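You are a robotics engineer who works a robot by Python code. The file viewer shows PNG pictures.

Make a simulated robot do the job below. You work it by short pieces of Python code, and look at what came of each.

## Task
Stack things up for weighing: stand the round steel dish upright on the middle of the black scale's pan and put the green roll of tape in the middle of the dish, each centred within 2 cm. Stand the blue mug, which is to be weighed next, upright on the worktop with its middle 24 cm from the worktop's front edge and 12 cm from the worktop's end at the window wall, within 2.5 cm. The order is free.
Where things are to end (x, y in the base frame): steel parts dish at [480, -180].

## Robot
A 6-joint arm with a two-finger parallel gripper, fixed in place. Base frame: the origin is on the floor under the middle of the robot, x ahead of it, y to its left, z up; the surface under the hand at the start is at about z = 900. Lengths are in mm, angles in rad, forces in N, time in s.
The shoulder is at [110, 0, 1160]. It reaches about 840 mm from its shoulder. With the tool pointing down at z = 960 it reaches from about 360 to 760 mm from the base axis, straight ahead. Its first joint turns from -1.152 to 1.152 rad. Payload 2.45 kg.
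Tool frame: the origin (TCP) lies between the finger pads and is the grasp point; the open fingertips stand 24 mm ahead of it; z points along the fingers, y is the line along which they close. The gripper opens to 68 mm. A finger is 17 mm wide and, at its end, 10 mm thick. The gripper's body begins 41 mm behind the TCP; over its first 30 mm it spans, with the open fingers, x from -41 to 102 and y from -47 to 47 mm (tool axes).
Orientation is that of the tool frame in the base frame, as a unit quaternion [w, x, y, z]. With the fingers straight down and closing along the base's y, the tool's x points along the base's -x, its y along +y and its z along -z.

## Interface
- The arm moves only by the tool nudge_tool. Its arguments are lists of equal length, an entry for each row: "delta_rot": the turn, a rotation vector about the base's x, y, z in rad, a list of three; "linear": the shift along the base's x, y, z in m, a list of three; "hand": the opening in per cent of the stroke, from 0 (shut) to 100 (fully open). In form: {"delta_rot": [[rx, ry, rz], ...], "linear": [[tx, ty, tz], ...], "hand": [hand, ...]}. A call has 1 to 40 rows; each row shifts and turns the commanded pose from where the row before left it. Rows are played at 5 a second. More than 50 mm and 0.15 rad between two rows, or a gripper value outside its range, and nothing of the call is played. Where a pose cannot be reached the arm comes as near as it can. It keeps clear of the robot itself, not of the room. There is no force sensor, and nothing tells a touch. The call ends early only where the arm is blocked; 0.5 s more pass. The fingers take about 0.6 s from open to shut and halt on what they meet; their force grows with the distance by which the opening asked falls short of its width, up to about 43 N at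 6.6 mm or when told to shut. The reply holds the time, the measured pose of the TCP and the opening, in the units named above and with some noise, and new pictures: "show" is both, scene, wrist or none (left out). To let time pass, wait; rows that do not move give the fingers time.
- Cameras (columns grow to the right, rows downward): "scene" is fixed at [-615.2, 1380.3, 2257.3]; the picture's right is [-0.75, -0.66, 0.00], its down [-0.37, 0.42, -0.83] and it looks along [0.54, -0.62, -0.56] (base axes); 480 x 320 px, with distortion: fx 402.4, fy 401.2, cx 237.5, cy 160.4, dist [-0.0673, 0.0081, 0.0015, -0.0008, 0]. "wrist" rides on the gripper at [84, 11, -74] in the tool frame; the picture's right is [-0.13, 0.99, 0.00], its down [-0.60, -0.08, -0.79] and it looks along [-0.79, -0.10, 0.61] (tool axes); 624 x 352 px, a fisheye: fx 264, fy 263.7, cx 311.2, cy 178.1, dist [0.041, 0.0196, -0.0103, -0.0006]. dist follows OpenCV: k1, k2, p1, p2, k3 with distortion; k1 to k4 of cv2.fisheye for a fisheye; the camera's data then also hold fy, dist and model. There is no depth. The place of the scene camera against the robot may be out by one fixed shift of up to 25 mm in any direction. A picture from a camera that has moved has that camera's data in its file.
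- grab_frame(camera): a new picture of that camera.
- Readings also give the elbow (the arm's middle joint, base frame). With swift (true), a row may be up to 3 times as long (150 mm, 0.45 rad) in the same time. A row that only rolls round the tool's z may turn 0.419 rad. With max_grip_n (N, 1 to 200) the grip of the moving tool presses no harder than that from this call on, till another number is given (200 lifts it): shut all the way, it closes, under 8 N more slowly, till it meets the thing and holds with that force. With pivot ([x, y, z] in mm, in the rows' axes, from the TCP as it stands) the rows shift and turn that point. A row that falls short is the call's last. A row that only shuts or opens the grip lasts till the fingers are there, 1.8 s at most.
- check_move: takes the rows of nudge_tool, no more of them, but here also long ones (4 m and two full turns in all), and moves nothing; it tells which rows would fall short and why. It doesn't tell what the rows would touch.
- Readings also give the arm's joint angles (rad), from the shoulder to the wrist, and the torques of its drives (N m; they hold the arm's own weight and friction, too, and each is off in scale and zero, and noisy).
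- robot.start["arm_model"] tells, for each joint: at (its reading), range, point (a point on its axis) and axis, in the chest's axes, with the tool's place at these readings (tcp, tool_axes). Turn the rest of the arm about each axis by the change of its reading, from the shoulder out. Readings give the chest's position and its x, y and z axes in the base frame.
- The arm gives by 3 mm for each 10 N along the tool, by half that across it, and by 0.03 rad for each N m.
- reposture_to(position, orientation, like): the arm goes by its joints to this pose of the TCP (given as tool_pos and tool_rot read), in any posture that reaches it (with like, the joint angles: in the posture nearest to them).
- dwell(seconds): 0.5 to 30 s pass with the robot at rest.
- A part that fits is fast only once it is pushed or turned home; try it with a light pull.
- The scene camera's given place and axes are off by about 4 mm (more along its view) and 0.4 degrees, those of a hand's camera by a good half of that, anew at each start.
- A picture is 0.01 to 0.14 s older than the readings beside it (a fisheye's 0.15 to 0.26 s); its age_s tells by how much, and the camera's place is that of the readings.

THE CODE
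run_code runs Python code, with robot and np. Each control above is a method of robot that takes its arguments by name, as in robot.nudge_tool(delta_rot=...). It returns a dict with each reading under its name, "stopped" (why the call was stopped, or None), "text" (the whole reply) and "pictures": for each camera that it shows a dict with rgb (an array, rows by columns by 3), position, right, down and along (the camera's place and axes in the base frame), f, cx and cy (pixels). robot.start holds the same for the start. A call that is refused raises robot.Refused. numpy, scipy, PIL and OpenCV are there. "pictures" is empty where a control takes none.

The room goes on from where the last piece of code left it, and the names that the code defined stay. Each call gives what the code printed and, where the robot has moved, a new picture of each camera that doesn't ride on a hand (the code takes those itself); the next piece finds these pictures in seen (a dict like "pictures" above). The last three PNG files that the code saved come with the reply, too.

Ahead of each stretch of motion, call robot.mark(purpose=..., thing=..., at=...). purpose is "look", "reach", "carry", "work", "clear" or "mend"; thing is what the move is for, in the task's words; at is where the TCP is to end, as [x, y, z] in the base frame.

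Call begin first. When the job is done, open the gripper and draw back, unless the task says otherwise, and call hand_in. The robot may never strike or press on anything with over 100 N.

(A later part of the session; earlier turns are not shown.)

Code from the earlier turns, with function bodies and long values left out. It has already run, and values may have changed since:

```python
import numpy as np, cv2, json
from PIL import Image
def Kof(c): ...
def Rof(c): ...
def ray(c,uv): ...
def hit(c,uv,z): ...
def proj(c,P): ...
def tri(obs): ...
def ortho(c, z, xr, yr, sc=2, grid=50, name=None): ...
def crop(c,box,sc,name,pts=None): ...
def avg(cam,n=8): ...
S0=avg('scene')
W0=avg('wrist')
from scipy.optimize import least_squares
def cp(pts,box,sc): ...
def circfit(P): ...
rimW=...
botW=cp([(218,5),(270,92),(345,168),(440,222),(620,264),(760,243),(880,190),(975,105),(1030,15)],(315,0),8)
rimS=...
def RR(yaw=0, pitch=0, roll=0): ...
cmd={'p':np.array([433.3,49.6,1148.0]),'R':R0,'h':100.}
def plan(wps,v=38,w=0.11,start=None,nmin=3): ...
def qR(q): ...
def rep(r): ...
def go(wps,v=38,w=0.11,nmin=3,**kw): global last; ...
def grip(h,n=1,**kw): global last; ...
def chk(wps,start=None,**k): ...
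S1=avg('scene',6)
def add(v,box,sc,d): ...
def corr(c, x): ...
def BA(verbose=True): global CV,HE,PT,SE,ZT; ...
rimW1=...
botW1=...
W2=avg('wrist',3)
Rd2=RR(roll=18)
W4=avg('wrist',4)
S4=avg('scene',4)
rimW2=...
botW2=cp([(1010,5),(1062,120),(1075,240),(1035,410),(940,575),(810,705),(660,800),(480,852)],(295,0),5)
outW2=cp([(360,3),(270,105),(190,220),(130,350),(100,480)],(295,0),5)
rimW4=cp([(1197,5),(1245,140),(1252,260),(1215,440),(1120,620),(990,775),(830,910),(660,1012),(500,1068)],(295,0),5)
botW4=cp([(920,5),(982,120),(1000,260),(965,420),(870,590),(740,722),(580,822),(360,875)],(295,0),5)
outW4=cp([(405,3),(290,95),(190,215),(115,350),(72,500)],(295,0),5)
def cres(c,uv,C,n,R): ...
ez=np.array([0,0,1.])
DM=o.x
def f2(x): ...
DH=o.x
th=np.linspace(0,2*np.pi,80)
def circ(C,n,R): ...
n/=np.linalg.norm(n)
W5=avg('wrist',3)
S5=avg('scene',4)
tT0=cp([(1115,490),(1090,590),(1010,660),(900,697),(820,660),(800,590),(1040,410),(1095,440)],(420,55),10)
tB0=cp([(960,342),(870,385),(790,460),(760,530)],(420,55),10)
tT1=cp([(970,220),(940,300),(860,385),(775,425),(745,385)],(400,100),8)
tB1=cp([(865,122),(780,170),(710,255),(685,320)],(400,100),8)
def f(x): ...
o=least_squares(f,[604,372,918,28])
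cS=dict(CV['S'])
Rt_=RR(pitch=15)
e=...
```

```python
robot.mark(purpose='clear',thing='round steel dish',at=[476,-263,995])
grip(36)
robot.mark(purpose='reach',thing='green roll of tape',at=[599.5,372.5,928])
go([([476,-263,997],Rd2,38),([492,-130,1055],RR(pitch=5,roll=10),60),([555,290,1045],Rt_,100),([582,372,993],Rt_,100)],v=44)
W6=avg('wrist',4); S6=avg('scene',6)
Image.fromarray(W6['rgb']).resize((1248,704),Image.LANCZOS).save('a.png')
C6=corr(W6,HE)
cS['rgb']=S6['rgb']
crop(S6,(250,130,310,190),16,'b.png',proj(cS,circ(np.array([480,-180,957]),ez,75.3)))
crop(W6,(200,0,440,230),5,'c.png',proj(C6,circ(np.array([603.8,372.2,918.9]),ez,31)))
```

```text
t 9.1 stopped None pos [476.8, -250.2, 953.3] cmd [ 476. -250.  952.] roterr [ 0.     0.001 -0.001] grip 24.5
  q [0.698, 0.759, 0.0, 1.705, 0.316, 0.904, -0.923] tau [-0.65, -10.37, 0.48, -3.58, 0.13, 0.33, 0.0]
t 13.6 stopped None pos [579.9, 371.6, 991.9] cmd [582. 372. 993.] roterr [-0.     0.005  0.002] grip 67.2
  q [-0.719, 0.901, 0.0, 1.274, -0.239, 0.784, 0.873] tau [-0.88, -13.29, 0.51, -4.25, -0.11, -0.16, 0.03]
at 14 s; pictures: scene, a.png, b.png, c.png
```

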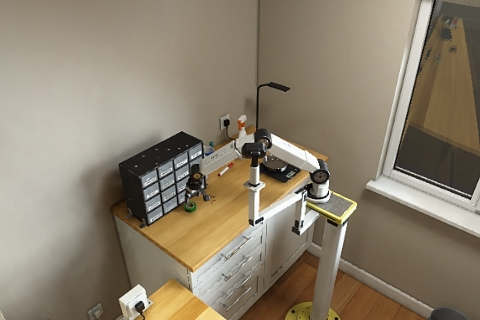

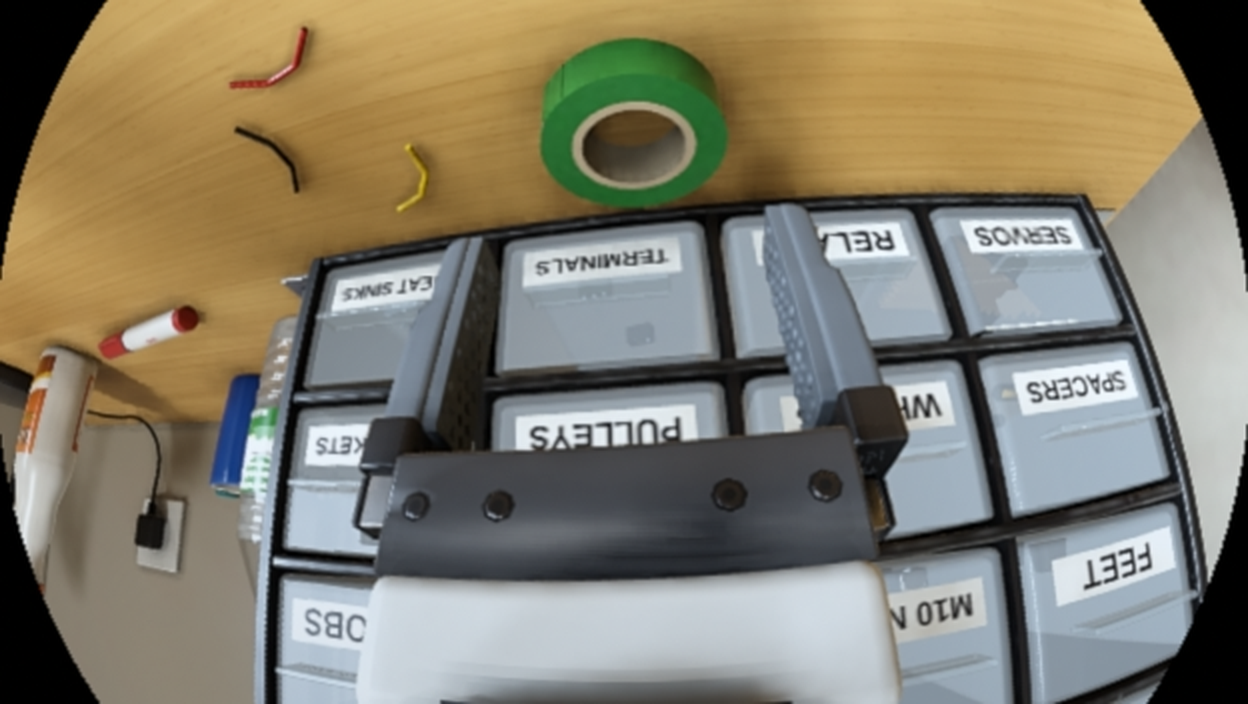

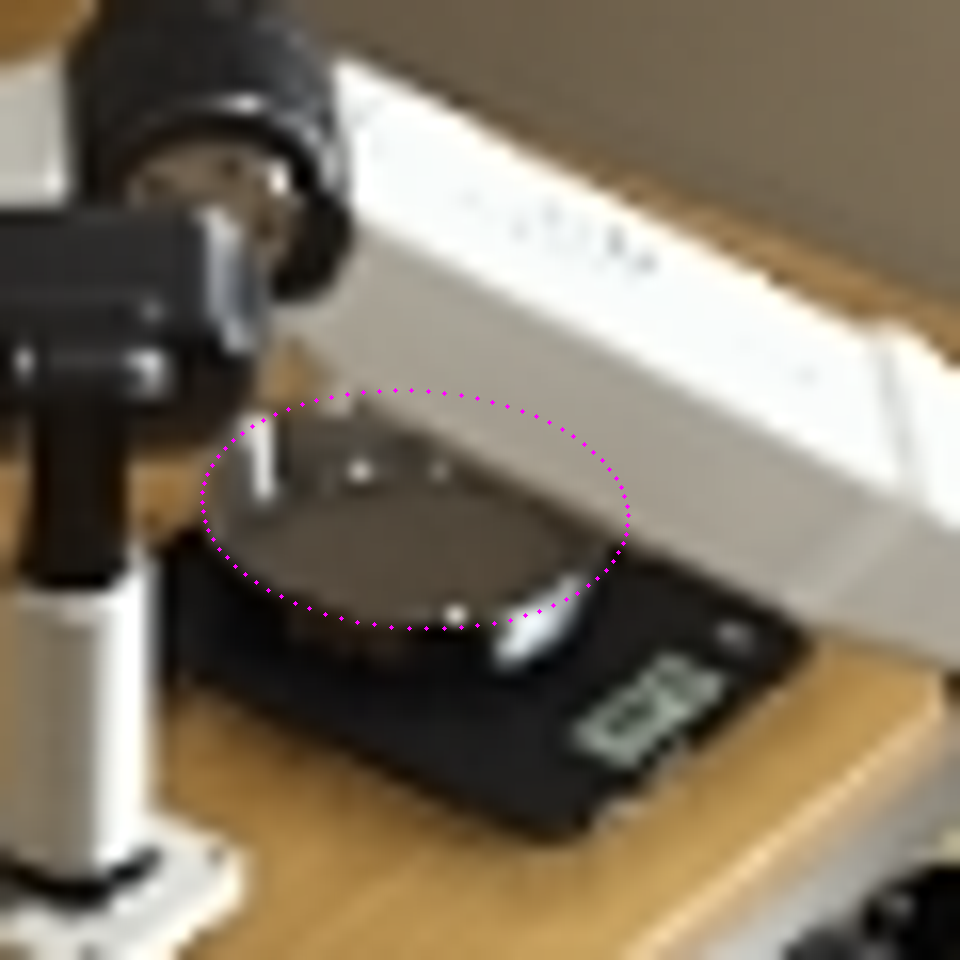

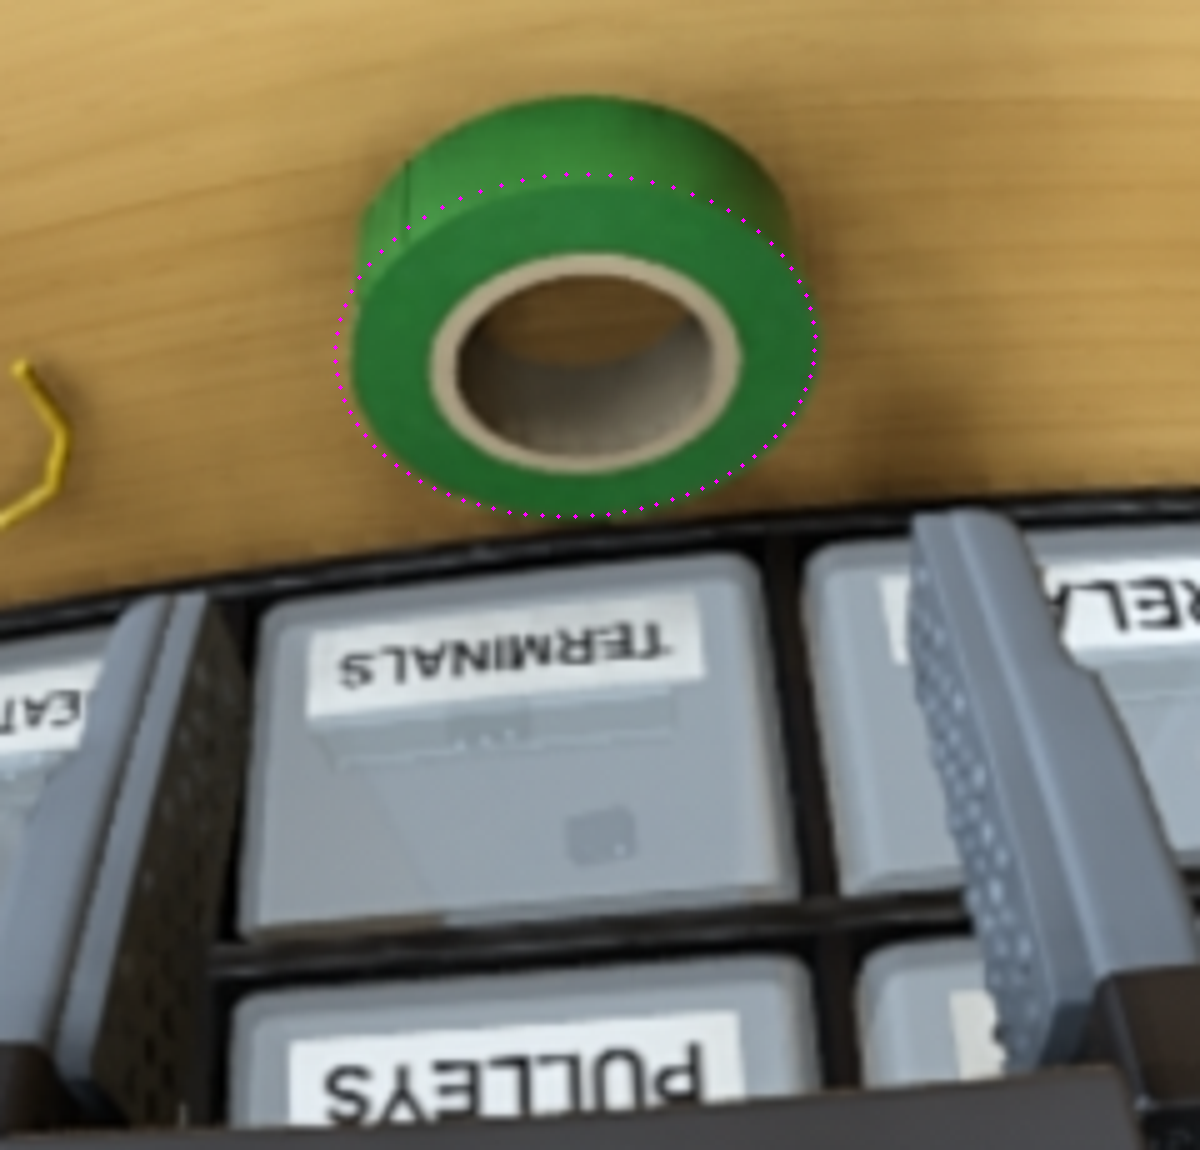

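```python
tT6=cp([(352,365),(385,450),(470,503),(580,521),(700,497),(790,425),(820,345),(790,262),(700,198),(585,182),(470,210),(385,275)],(200,0),5)
tB6=cp([(372,205),(440,137),(520,103),(600,96),(690,118),(770,180)],(200,0),5)
def f(x):
    cx,cy,z1,r=x
    return np.r_[cres(C6,tT6,np.array([cx,cy,z1]),ez,r),cres(C6,tB6,np.array([cx,cy,ZT+.3]),ez,r)]
o=least_squares(f,[604,372,918,28]);print('tape',o.x.round(1),o.fun.round(1))
# the tool pose that belongs to this picture
Rc=Rof(W6); U,_,Vt=np.linalg.svd(Rc);Rc=U@Vt
Rtc=np.diag([-1.,1,-1])@Rof(W0); ptc=np.array([84,11,-74.])
print('W0 cam in tool',np.diag([-1.,1,-1])@(W0['position']-np.array([433.3,49.6,1148])))
Rtool=Rc@np.linalg.inv(Rtc); ptool=W6['position']-Rtool@ptc; print(ptool, Rtool.round(3))
ft=cp([(205,592),(912,517)],(200,0),5)
d=ray(C6,ft)@Rtool; p=(C6['position']-ptool)@Rtool
print('tips in tool',[(p+di*(24-p[2])/di[2]).round(1) for di in d])
print('tape in tool',((np.array([o.x[0],o.x[1],910])-ptool)@Rtool).round(1))
```

```text
tape [605.7 373.2 918.2  30.9] [-0.5  0.1  0.1  0.3  0.3 -0.6 -0.1  0.2  0.6  0.3 -0.2 -0.5  0.3  0.
  0.1  0.1 -0.2 -0.4]
W0 cam in tool [ 83.2  10.8 -73.5]
[580.7247727  370.90979504 991.93262938] [[-0.967  0.     0.256]
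 [ 0.001  1.     0.001]
 [-0.256  0.001 -0.967]]
tips in tool [array([  6.7, -35. ,  24. ]), array([ 7.2, 34.1, 24. ])]
tape in tool [-3.2  2.2 85.6]
at 14 s; pictures: none, as the robot has not moved
```

```python
robot.mark(purpose='reach',thing='green roll of tape',at=[602,374.3,929])
go([([594,374.3,959],Rt_,100),([602,374.3,929],Rt_,100)],v=22)
W7=avg('wrist',2)
Image.fromarray(W7['rgb']).resize((1248,704),Image.LANCZOS).save('a.png')
if last['tool_pos'][2]<931.5 and not last['stopped']:
    grip(0,max_grip_n=22)
    W8=avg('wrist',2)
    Image.fromarray(W8['rgb']).resize((1248,704),Image.LANCZOS).save('b.png')
```

```text
t 15.2 stopped None pos [602.6, 372.4, 927.6] cmd [602.  374.3 929. ] roterr [0.002 0.005 0.002] grip 67.2
  q [-0.695, 1.075, 0.0, 1.148, -0.246, 0.733, 0.864] tau [-0.68, -13.98, 0.44, -4.28, -0.05, -0.17, -0.02]
t 16.0 stopped None pos [601.5, 372.6, 928.4] cmd [602.  374.3 929. ] roterr [-0.     0.005  0.002] grip 61.2
  q [-0.696, 1.075, 0.0, 1.148, -0.246, 0.733, 0.864] tau [-0.05, -13.44, 0.55, -4.51, -0.02, -0.08, -0.04]
at 16 s; pictures: scene, a.png, b.png
```

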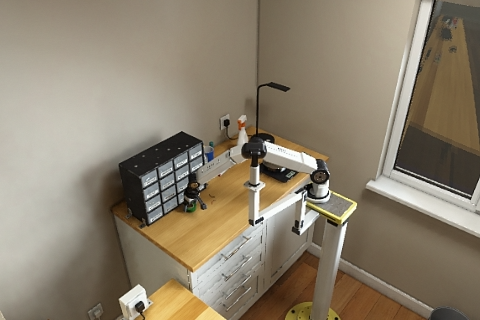

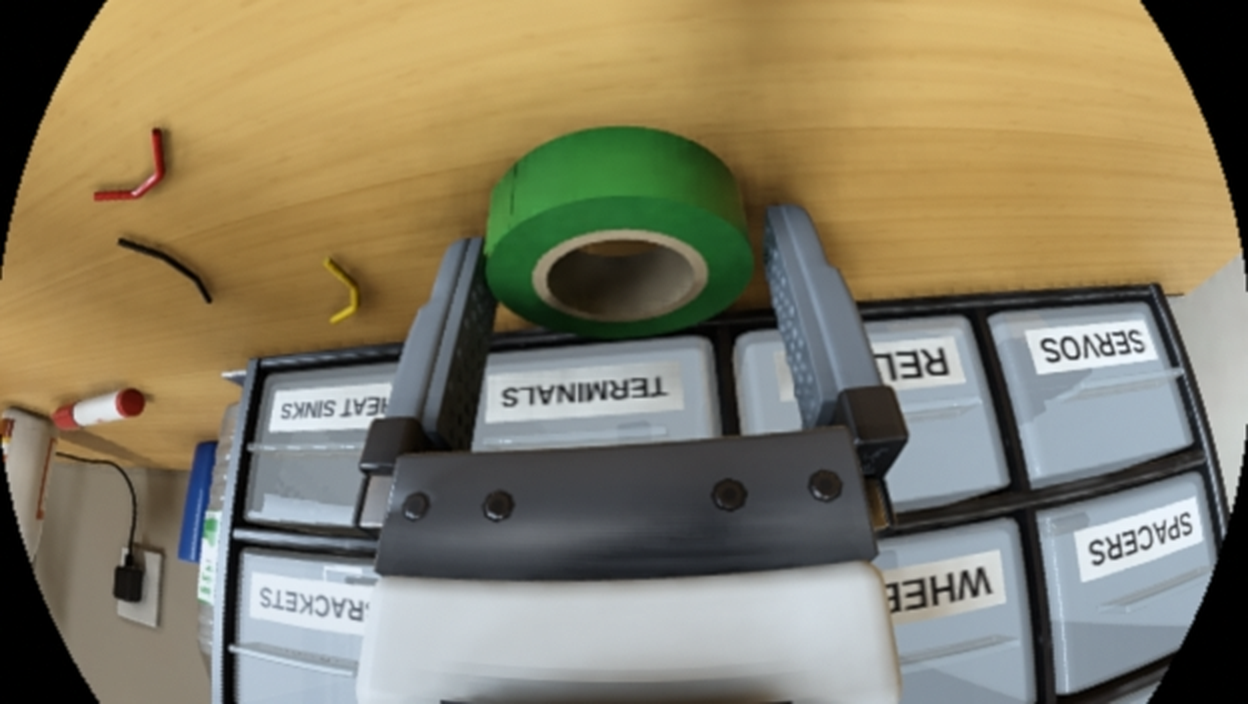

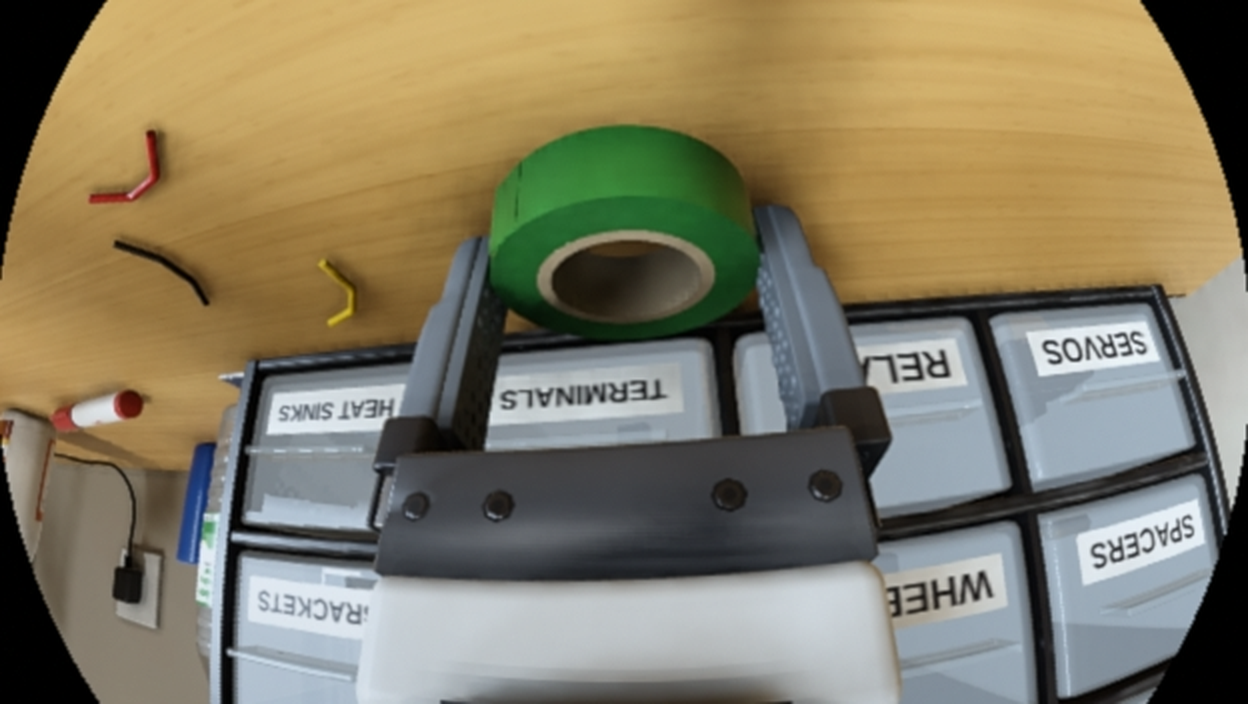

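```python
robot.mark(purpose='carry',thing='green roll of tape',at=[477,-180,957])
wp=[([585,362,985],Rt_,0),([530,200,1035],Rt_,0),([478,-130,1035],Rt_,0),([473,-180,1000],Rt_,0)]
chk(wp,v=44)
go(wp,v=44)
W9=avg('wrist',4); C9=corr(W9,HE)
Image.fromarray(W9['rgb']).resize((1248,704),Image.LANCZOS).save('a.png')
crop(W9,(150,0,480,230),4,'b.png',proj(C9,np.vstack([circ(np.array([480,-180,957]),ez,75.3),circ(np.array([480,-180,928]),ez,63.3)])))
```

```text
17 every row is in reach
t 19.9 stopped None pos [473.1, -179.5, 999.8] cmd [ 473. -180. 1000.] roterr [0.002 0.005 0.002] grip 61.2
  q [0.517, 0.403, 0.0, 2.149, 0.347, 0.384, -0.826] tau [-1.08, -8.68, 0.5, -3.14, -0.01, -0.18, 0.05]
at 20 s; pictures: scene, a.png, b.png
```

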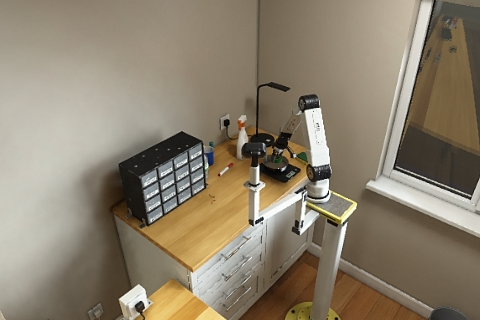

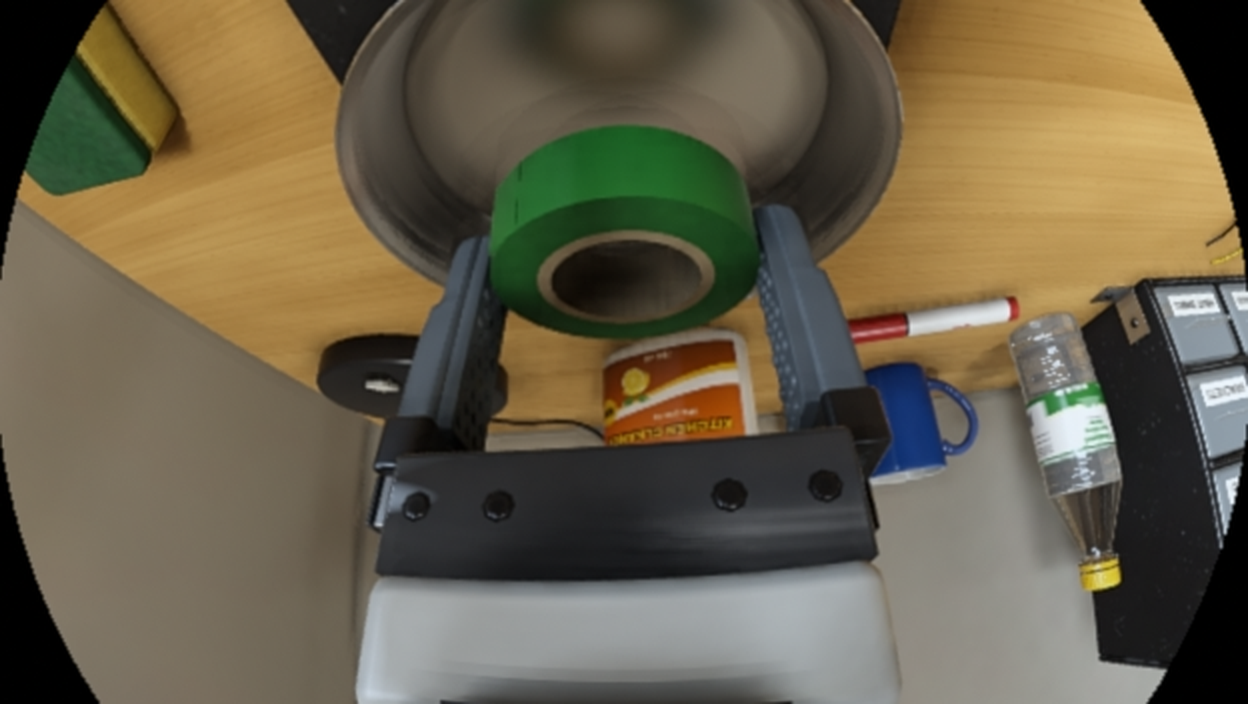

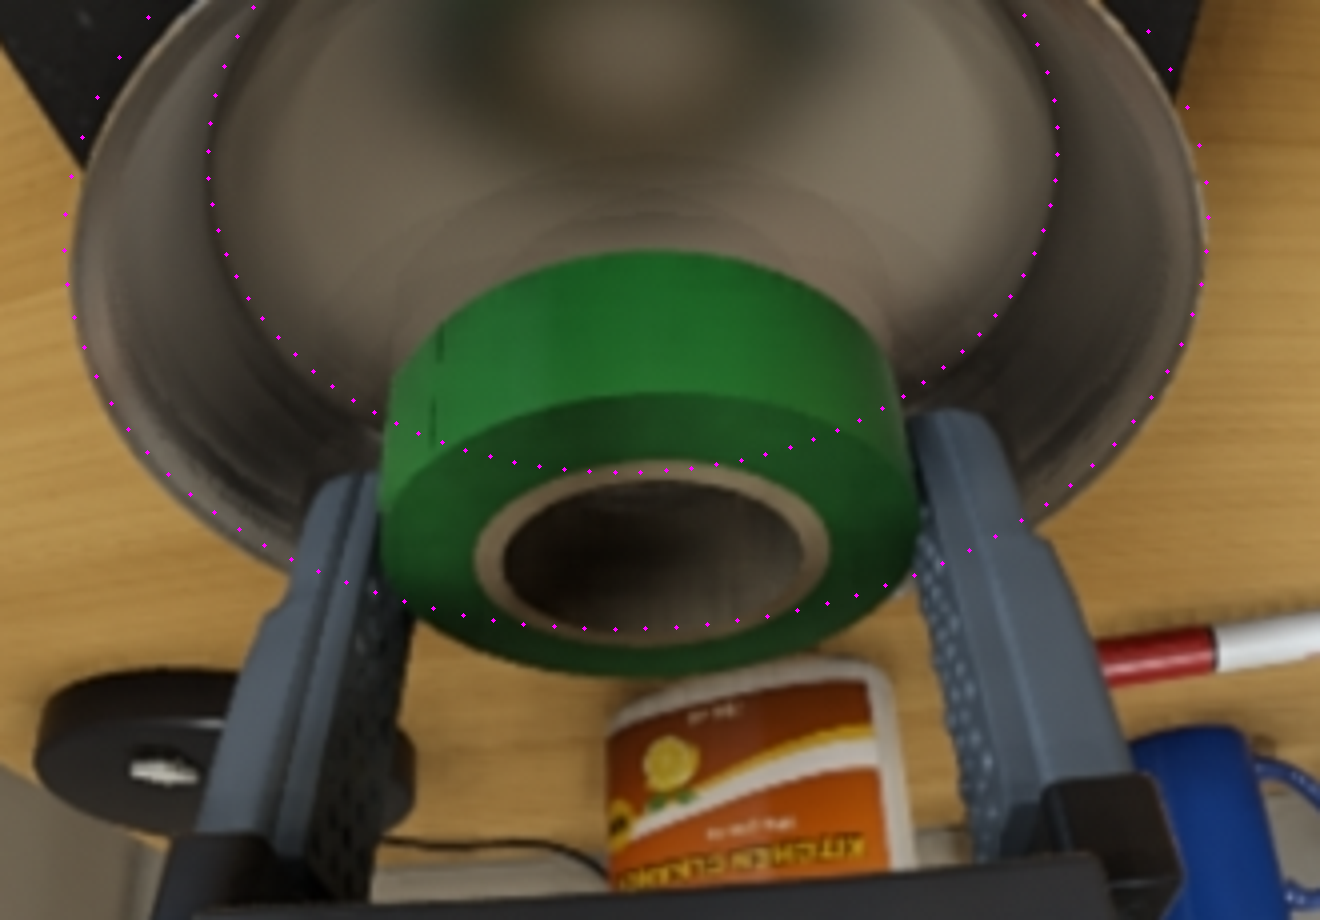

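```python
rim9=cp([(190,5),(115,100),(72,260),(100,400),(185,500),(285,572),(1045,520),(1150,410),(1205,260),(1185,120),(1110,10)],(150,0),4)
bot9=cp([(265,10),(222,100),(213,180),(250,300),(340,395),(930,385),(1020,280),(1055,150),(1025,25)],(150,0),4)
def f(x): 
    C=np.array(x); return np.r_[cres(C9,rim9,C+ez*(DM[2]-DM[4]),ez,DM[3]),cres(C9,bot9,C,ez,DM[5])]
o=least_squares(f,[484,-180,928]);print(o.x.round(1),o.fun.round(1));DF=o.x
tgt=np.array([DF[0]-4.5,DF[1],956.5]);print(tgt)
assert abs(DF[2]-928)<3 and np.linalg.norm(DF[:2]-[484,-180])<5
robot.mark(purpose='carry',thing='green roll of tape',at=tgt.round(0).tolist())
go([(tgt,Rt_,0)],v=16)
W10=avg('wrist',3)
Image.fromarray(W10['rgb']).resize((1248,704),Image.LANCZOS).save('a.png')
crop(W9,(420,140,600,320),6,'b.png')
crop(W5,(420,140,610,300),6,'c.png')
```

```text
[ 482.  -180.2  929.3] [-0.5 -0.2 -0.3  0.7  0.1  1.6  0.8 -0.2  0.   0.3 -0.2  0.2 -0.  -0.3
 -0.9 -1.5 -1.  -1.2 -0.3  0.7]
[ 477.47603779 -180.16529971  956.5       ]
t 21.3 stopped None pos [477.5, -181.4, 961.5] cmd [ 477.5 -180.2  956.5] roterr [0.002 0.003 0.   ] grip 61.2
  q [0.511, 0.52, 0.0, 2.129, 0.454, 0.293, -0.934] tau [-0.48, -4.28, 0.48, -1.21, 0.04, -0.44, -0.08]
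at 21 s; pictures: scene, a.png, b.png, c.png
```

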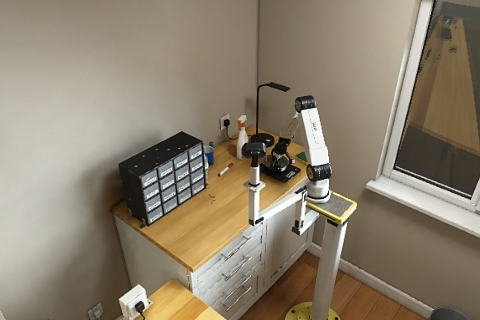

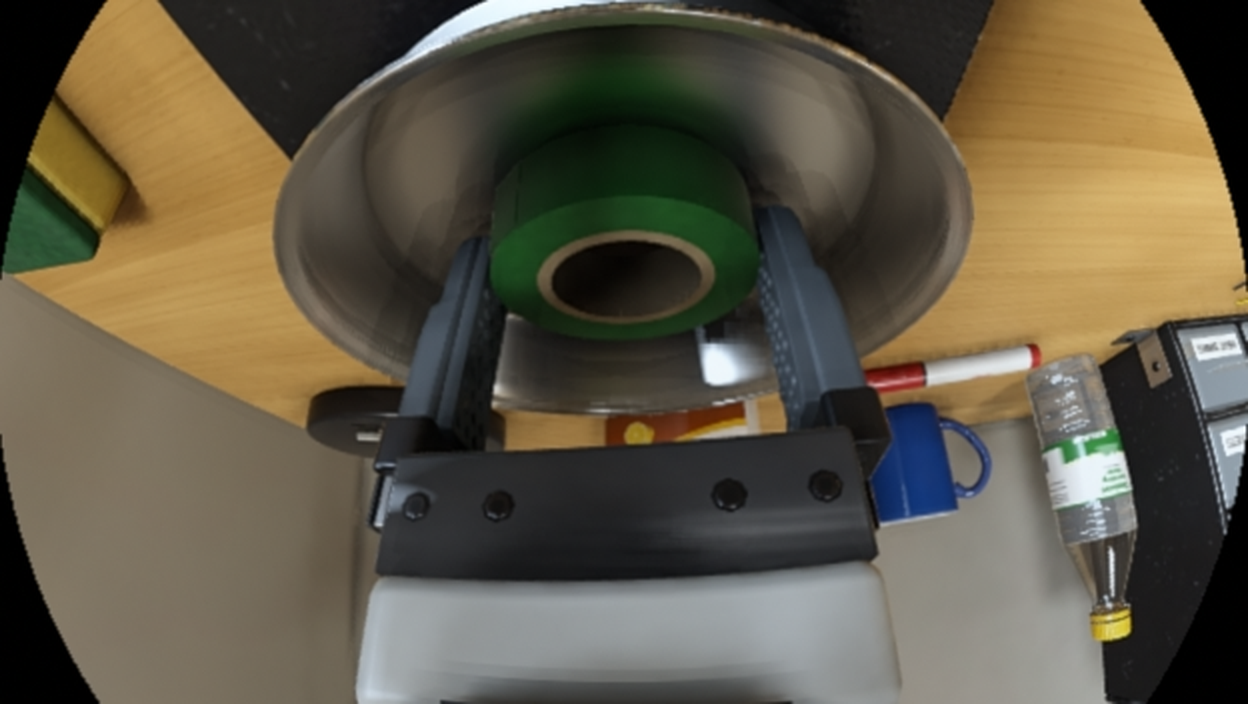

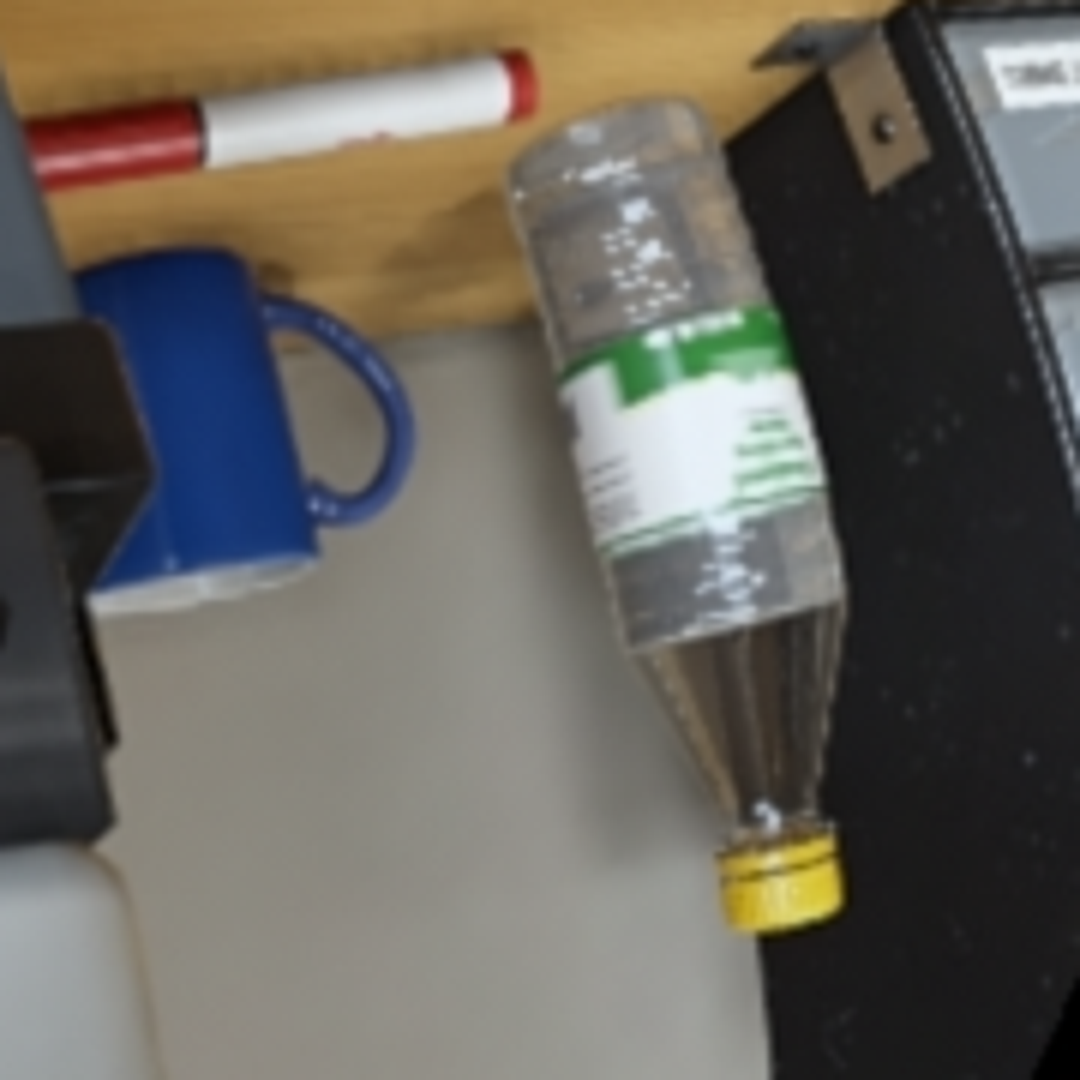

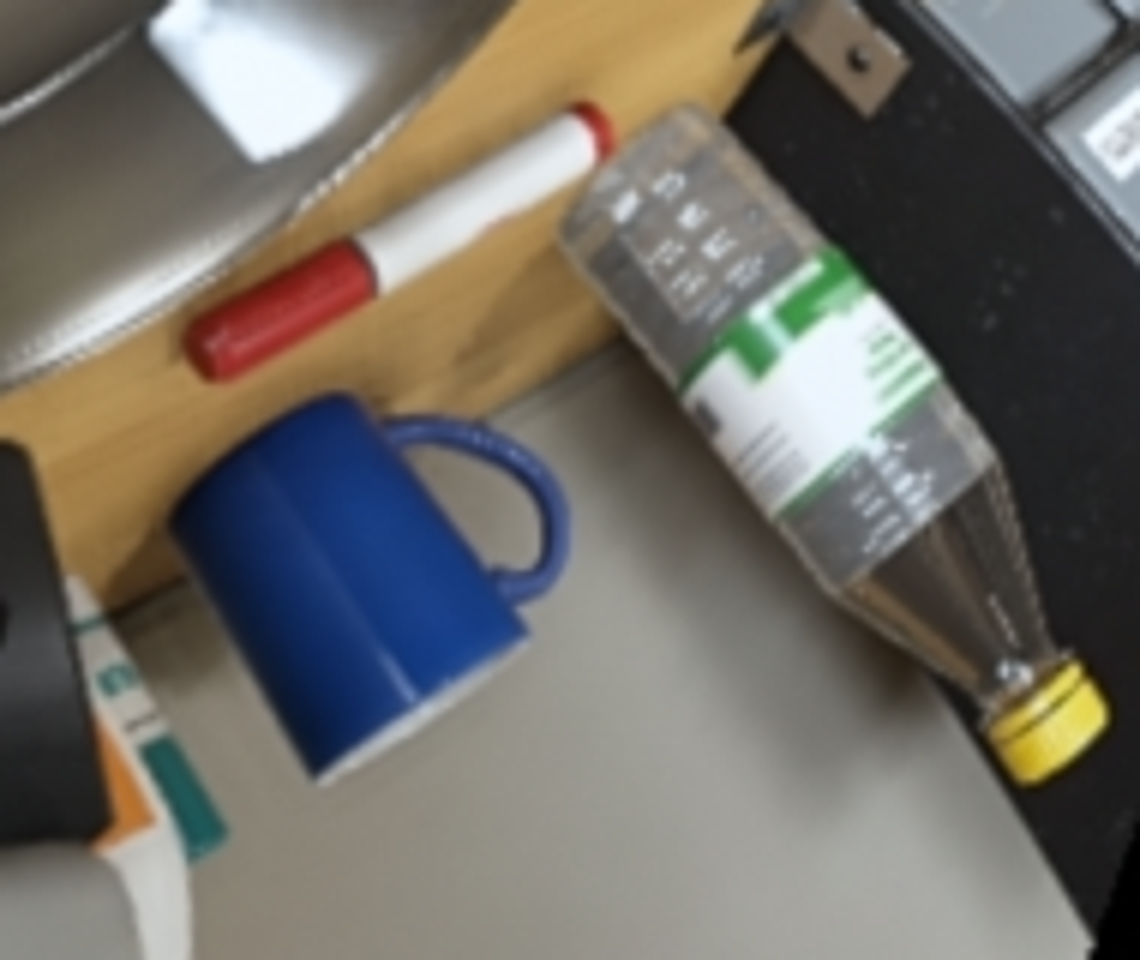

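```python
C5=corr(W5,HE); C10=corr(W10,HE)
mug=[(C5,cp([(178,540),(245,655),(310,770),(368,408),(450,525),(525,630)],(420,140),6),cp([(315,778),(410,708),(528,635)],(420,140),6),cp([(185,497),(250,437),(330,393)],(420,140),6)),
(CV['W4'],cp([(112,840),(222,1030),(268,735),(400,910)],(420,50),5),cp([(226,1037),(305,965),(402,915),(310,1003)],(420,50),5),cp([(120,800),(180,750),(240,721)],(420,50),5)),
(C9,cp([(256,285),(316,548)],(420,140),6),cp([(170,573),(100,590),(180,605)],(420,140),6),cp([(100,265),(200,248)],(420,140),6)),
(CV['W0'],cp([(330,450),(328,640),(612,520)],(265,140),8),None,cp([(345,410),(400,370),(470,358),(540,372),(585,405)],(265,140),8))]
def pxres(c,uv,C,R):
    t=np.linspace(0,2*np.pi,1500);q=proj(c,C+R*np.c_[np.cos(t),np.sin(t),0*t])
    return np.array([np.min(np.linalg.norm(q-u,axis=1)) for u in uv])
def sil(c,uv,cx,cy,r):
    d=ray(c,uv)[:,:2];d/=np.linalg.norm(d,axis=1)[:,None];v=np.array([cx,cy])-c['position'][:2]
    return np.abs(d[:,0]*v[1]-d[:,1]*v[0])-r
def f(x):
    cx,cy,r,h,rb=x;o=[]
    for c,s,t,b in mug:
        o+=list(sil(c,s,cx,cy,r))
        if t is not None:o+=list(2*pxres(c,t,np.array([cx,cy,h]),r))
        o+=list(2*pxres(c,b,np.array([cx,cy,ZT+1.5]),rb))
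    return np.array(o)
o=least_squares(f,[822,22,40,995,38],diff_step=1e-3);print('mug',o.x.round(1),o.fun.round(1));MG=o.x
print('cap',tri([(CV['W4'],cp([(853,1012)],(420,50),5)),(C5,cp([(1075,748)],(420,140),6)),(C9,cp([(787,920)],(420,140),6))]))
print('glue top',tri([(CV['W4'],cp([(133,1096)],(420,50),5)),(C5,cp([(210,850)],(420,140),6)),(CV['S'],cp([(220,507)],(180,70),7))]),hit(CV['W0'],cp([(222,492)],(265,140),8),ZT))
print('handle tip',tri([(CV['W4'],cp([(436,825)],(420,50),5)),(C5,cp([(568,505)],(420,140),6)),(C9,cp([(413,420)],(420,140),6)),(CV['W0'],cp([(750,560)],(265,140),8))]))
print('trigger',tri([(CV['W4'],cp([(938,671)],(0,0),2)),(CV['S'],cp([(157,478)],(220,70),8))]))
print('spray base',hit(C9,cp([(608,730),(700,675),(820,655),(885,672)],(150,0),4),ZT).round(0),hit(CV['S'],cp([(165,718)],(220,70),8),ZT))
def hity(c,uv,y):
    d=ray(c,uv);p=c['position'];return p+d*((y-p[1])/d[:,1])[:,None]
print('lamp',hity(CV['S'],cp([(297,530),(305,150),(393,110),(545,162)],(220,70),8),-391).round(0))
print('spray top',hity(CV['S'],cp([(200,362),(148,390)],(220,70),8),-160).round(0),hity(CV['S'],cp([(200,362),(148,390)],(220,70),8),-190).round(0))
print('cab top',tri([(CV['W4'],cp([(900,1200)],(420,50),5)),(CV['S'],cp([(14,430)],(180,70),7)),(C9,cp([(1100,660)],(0,0),2))]))
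print('lamp base',hit(C9,cp([(45,700),(130,670),(230,672)],(150,0),4),ZT).round(0),hit(CV['W0'],cp([(540,825),(610,803),(720,830),(810,905)],(10,0),5),ZT).round(0))
```

```text
mug [826.   25.3  37.7 993.8  34.9] [-2.2 -0.5  1.   0.2 -0.4  0.3  1.3  1.9  1.3  2.1  1.6  0.9 -1.4  1.4
 -1.   1.1  1.7  1.9  1.3  0.9  0.4  0.6  0.2 -2.  -0.8  0.5  0.7  0.7
  0.1  0.2 -0.6 -0.8  0.2  0.5  1.   1.1  0.5  0. ]
cap (array([ 729.81482836,  137.34357127, 1114.91047877]), [1.6368972589339672, 2.1767520810872116, 1.2728235333768407])
glue top (array([857.53270361, -46.05651737, 995.84404862]), [1.7566451946732, 1.6622989825404753, 0.3271447582957444]) [[846.87217586 -46.39514404 899.44257166]]
handle tip (array([799.63541613,  94.28023275, 964.71324167]), [5.701260987611832, 4.077348891191489, 6.6990389939609924, 3.4612526330522493])
trigger (array([ 709.89564172, -130.93271795, 1100.35497758]), [0.4713766079995281, 0.4713766079993523])
spray base [[ 745. -226.  899.]
 [ 702. -187.  899.]
 [ 694. -146.  899.]
 [ 712. -122.  899.]] [[ 700.35144307 -128.35550143  899.44257166]]
lamp [[ 787. -391.  912.]
 [ 788. -391. 1245.]
 [ 707. -391. 1300.]
 [ 571. -391. 1298.]]
spray top [[ 695. -160. 1188.]
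 [ 743. -160. 1149.]] [[ 720. -190. 1167.]
 [ 770. -190. 1127.]]
cab top (array([ 816.62267507,  202.59051284, 1195.98459055]), [0.9097116019092731, 0.6760213210370943, 0.9577863824764932])
lamp base [[ 673. -431.  899.]
 [ 657. -381.  899.]
 [ 666. -346.  899.]] [[ 664. -412.  899.]
 [ 658. -362.  899.]
 [ 682. -316.  899.]
 [ 737. -302.  899.]]
at 21 s; pictures: none, as the robot has not moved
```

```python
yaw=-10;Rm=RR(yaw=yaw,pitch=28)
def muggrasp(c,yaw,z,rw=36.3):
    a=np.radians(yaw);h=np.array([np.cos(a),np.sin(a),0]);l=np.array([-np.sin(a),np.cos(a),0])
    return np.array([c[0],c[1],z])-rw*l-4.5*h
gp=muggrasp(MG[:2],yaw,989); pre=gp-Rm.apply(ez)*72; print(gp,pre)
wp=[([474,-180,1005],Rt_,100),([545,-85,1060],RR(yaw=-3,pitch=20),70),([670,-2,1075],RR(yaw=-8,pitch=26),45),(pre,Rm,34)]
e=chk(wp,v=42); chk([(gp,Rm,34)],start=e)
robot.mark(purpose='clear',thing='green roll of tape',at=[474,-180,1005])
last=robot.nudge_tool(delta_rot=[[0,0,0]]*2,linear=[[0,0,0.004],[0,0,0]],hand=[100,100]);cmd['p']=cmd['p']+[0,0,4];cmd['h']=100;rep(last)
assert last['grip_width']>65
robot.mark(purpose='reach',thing='blue mug',at=gp.round(0).tolist())
go(wp,v=42)
W11=avg('wrist',4); C11=corr(W11,HE); S11=avg('scene',6)
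Image.fromarray(W11['rgb']).resize((1248,704),Image.LANCZOS).save('a.png')
crop(W11,(200,0,460,230),5,'b.png',proj(C11,np.vstack([circ(np.array([MG[0],MG[1],MG[3]]),ez,MG[2])])))
crop(S11,(190,100,320,200),9,'c.png')
```

```text
[815.31188083  -9.6918012  989.        ] [ 782.02345592   -3.82215374 1052.57222669]
13 every row is in reach
4 every row is in reach
t 22.1 stopped None pos [478.4, -180.5, 959.5] cmd [ 477.5 -180.2  960.5] roterr [0.002 0.003 0.   ] grip 68.0
  q [0.511, 0.522, 0.0, 2.131, 0.459, 0.29, -0.939] tau [-0.66, -9.12, 0.44, -2.74, -0.02, 0.0, 0.05]
t 25.7 stopped None pos [782.1, -3.8, 1052.3] cmd [ 782.    -3.8 1052.6] roterr [0.004 0.002 0.002] grip 23.0
  q [-0.016, 0.918, 0.0, 1.094, -0.141, 0.654, 0.281] tau [-0.72, -13.48, 0.48, -4.92, -0.04, -0.34, 0.0]
at 26 s; pictures: scene, a.png, b.png, c.png
```

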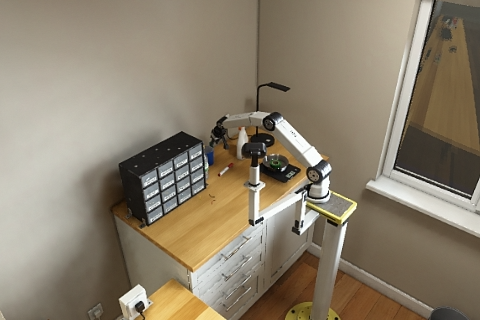

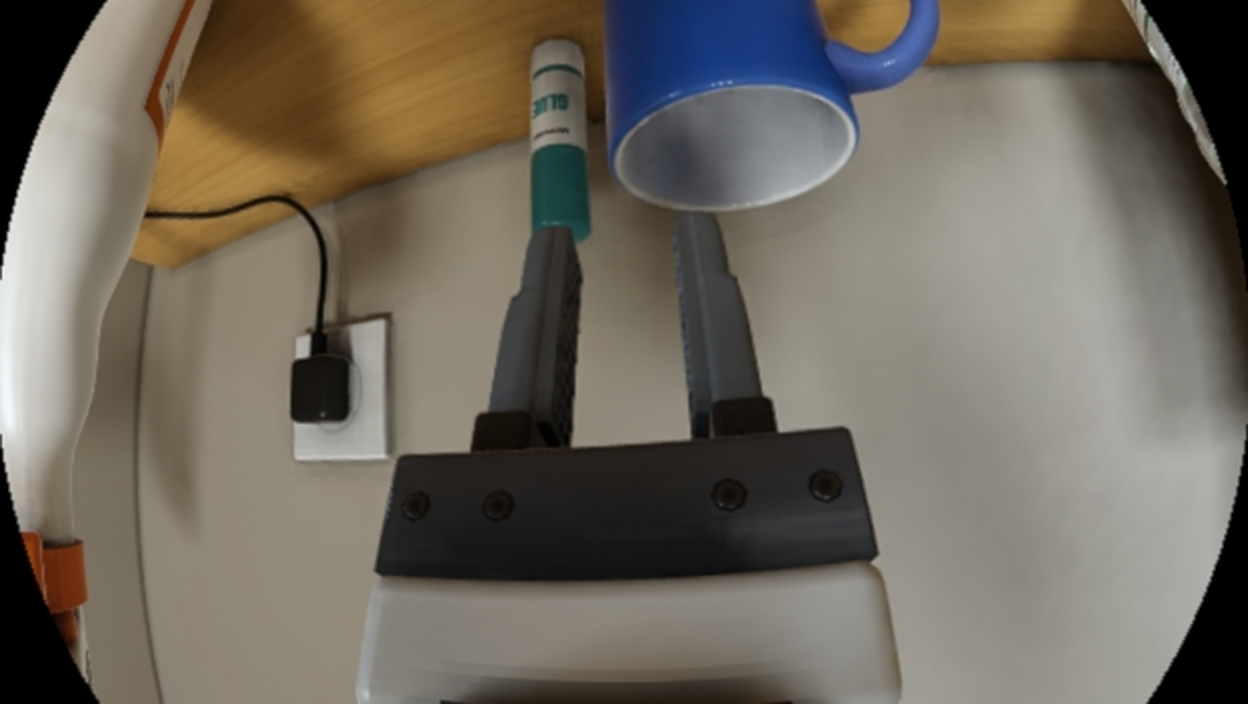

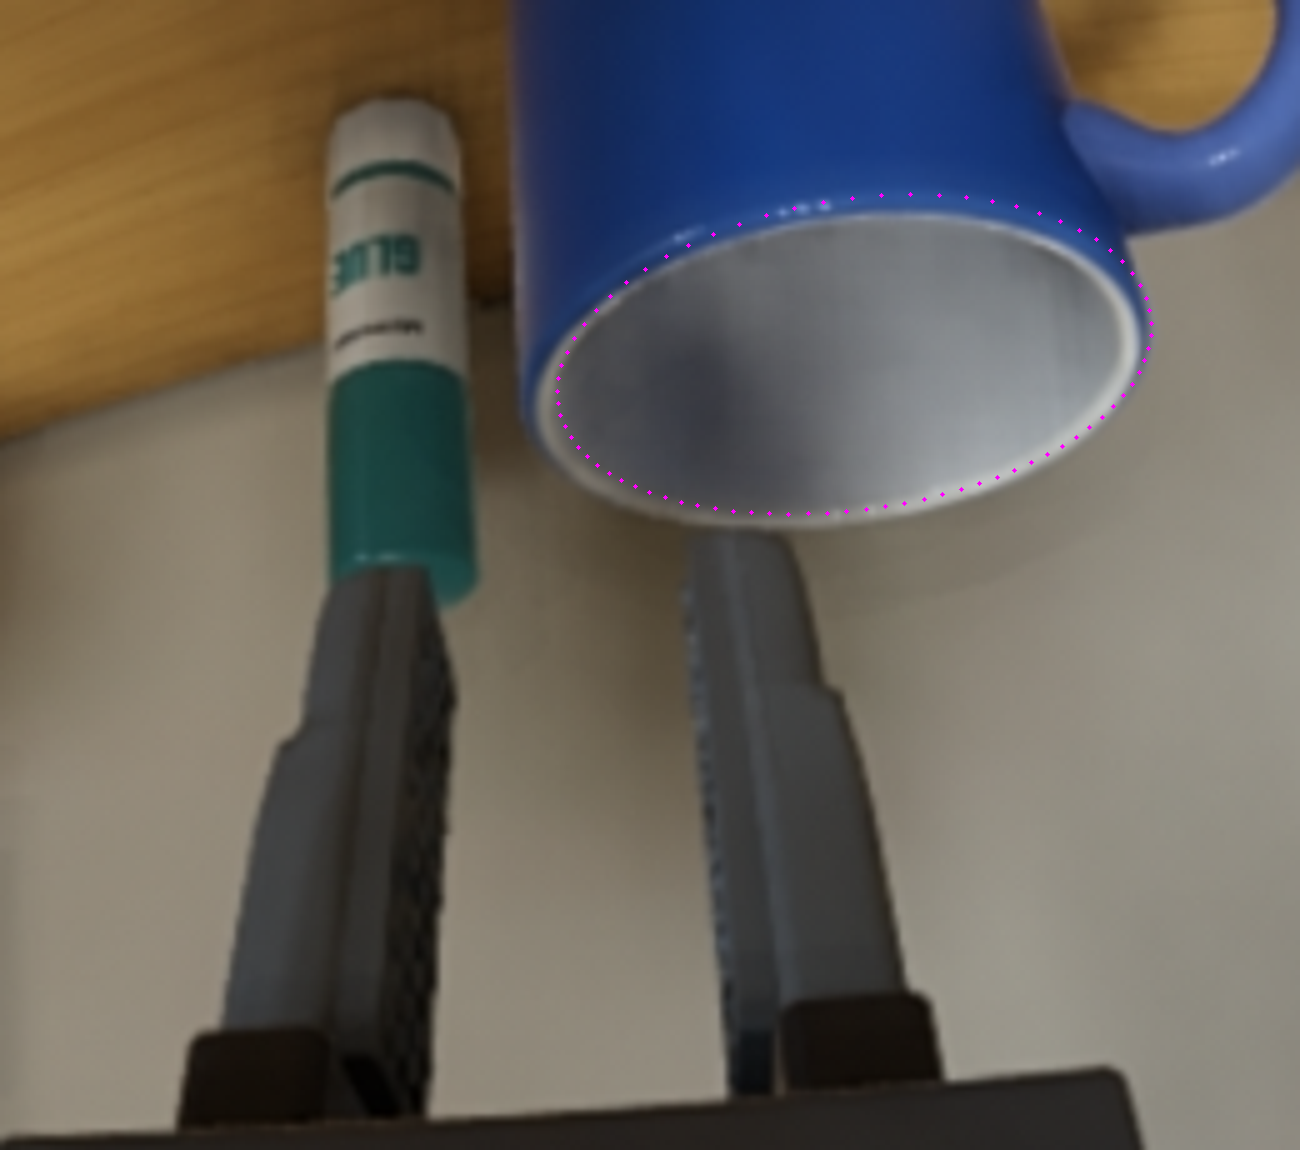

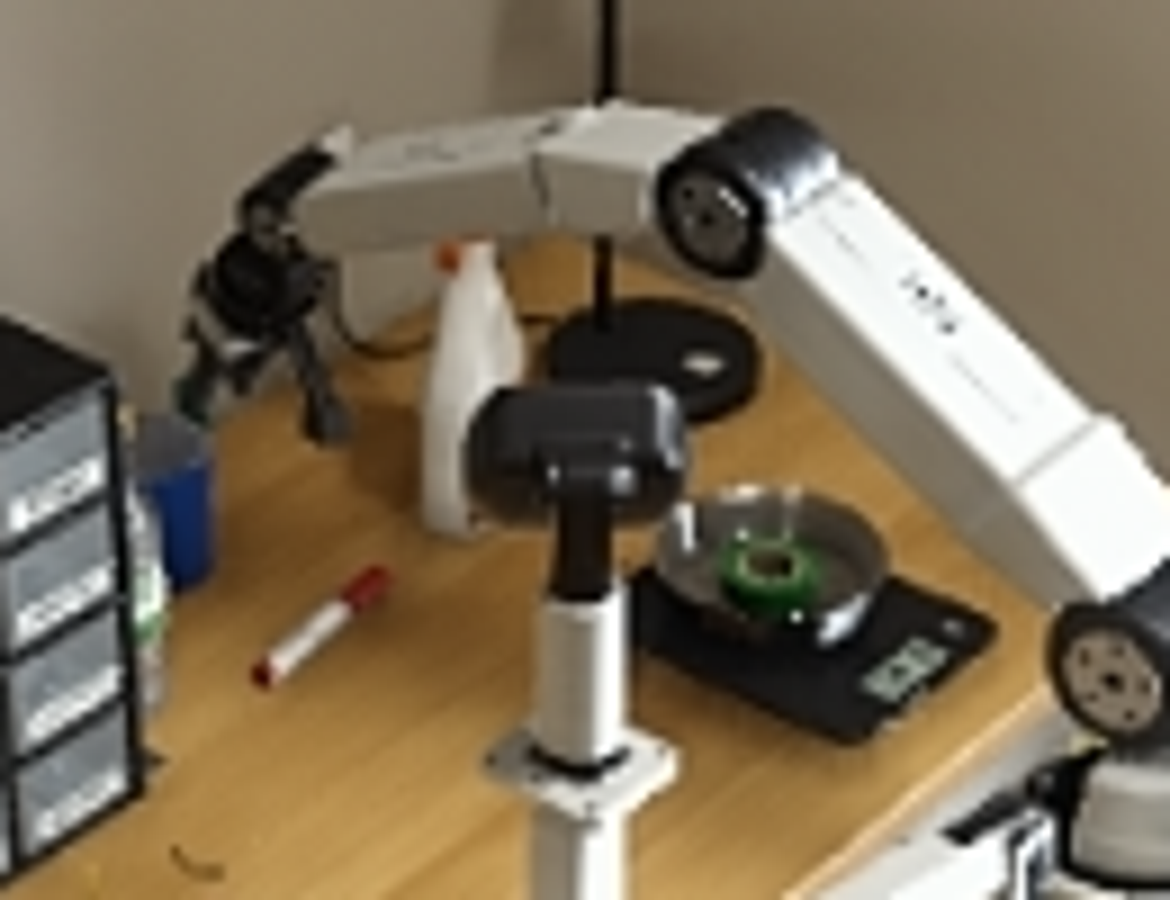

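```python
rO=cp([(522,410),(560,475),(660,518),(800,531),(950,508),(1080,447),(1140,385),(1152,330)],(200,0),5)
rM=cp([(535,405),(560,345),(640,275),(760,226),(900,211),(1020,222),(1110,268),(1142,340)],(200,0),5)
s11=cp([(509,20),(514,200),(520,380),(1042,10),(1068,90),(1132,250)],(200,0),5)
for z in [990,993,996,999]: print(z,circfit(hit(C11,rO,z)),circfit(hit(C11,rM,z)))
def f(x):
    cx,cy,r,h,rb,rm=x;o=[]
    for c,s,t,b in mug:
        o+=list(0.5*sil(c,s,cx,cy,r))
        if t is not None:o+=list(pxres(c,t,np.array([cx,cy,h]),r-1))
    o+=list(cres(C11,rO,np.array([cx,cy,h-1]),ez,r))+list(cres(C11,rM,np.array([cx,cy,h]),ez,rm))+list(sil(C11,s11,cx,cy,r))
    return np.array(o)
o=least_squares(f,[826,24,39,994,38,37],diff_step=1e-3);print('mug',o.x.round(1),o.fun.round(1));MG2=o.x
print('glue',tri([(C11,cp([(403,578)],(200,0),5)),(C5,cp([(210,850)],(420,140),6))]))
```

```text
990 [835.4  22.9  42.2   0.3] [836.   23.   40.9   0.3]
993 [830.2  23.   40.8   0.3] [830.8  23.1  39.6   0.3]
996 [825.   23.1  39.4   0.3] [825.6  23.2  38.2   0.3]
999 [819.8  23.1  38.1   0.3] [820.3  23.2  36.9   0.2]
mug [825.6  23.3  39.  996.5  38.   38.6] [-2.5 -1.7 -1.   0.1 -0.2  0.1  0.6  0.5  0.9 -2.2 -0.8 -0.5  0.5  1.2
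  2.3  2.   0.9 -0.9 -0.3  1.7  1.6  1.  -2.  -2.1  0.4  1.1  1.   0.5
  1.   1.4  0.6  0.5  0.2 -0.  -0.1  0.2  0.4 -0.2  0.4  0.1 -0.8 -0.5
  0.4  1.1 -1.4 -1.5  0.3]
glue (array([852.28348977, -47.13854028, 997.29603597]), [0.0903787848653164, 0.09037878486506025])
at 26 s; pictures: none, as the robot has not moved
```

```python
gp=muggrasp((826,23.3),yaw,990,rw=37.2);print(gp)
robot.mark(purpose='reach',thing='blue mug',at=gp.round(0).tolist())
go([(gp,Rm,32)],v=24)
W12=avg('wrist',3)
Image.fromarray(W12['rgb']).resize((1248,704),Image.LANCZOS).save('a.png')
if not last['stopped'] and np.linalg.norm(np.array(last['tool_pos'])-gp)<3.5:
    grip(0,max_grip_n=200)
    W13=avg('wrist',3)
    Image.fromarray(W13['rgb']).resize((1248,704),Image.LANCZOS).save('b.png')
```

```text
[815.1086529  -12.55343161 990.        ]
t 27.4 stopped None pos [815.5, -13.9, 988.2] cmd [815.1 -12.6 990. ] roterr [ 0.003  0.004 -0.   ] grip 21.7
  q [0.0, 1.145, 0.0, 0.862, -0.129, 0.658, 0.257] tau [-0.66, -14.39, 0.47, -5.0, -0.01, -0.33, -0.01]
t 28.0 stopped None pos [814.6, -12.0, 990.9] cmd [815.1 -12.6 990. ] roterr [0.008 0.001 0.001] grip 7.4
  q [-0.002, 1.141, 0.0, 0.867, -0.124, 0.656, 0.257] tau [0.03, -12.86, 0.42, -3.81, -0.19, 0.01, -0.19]
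at 28 s; pictures: scene, a.png, b.png
```

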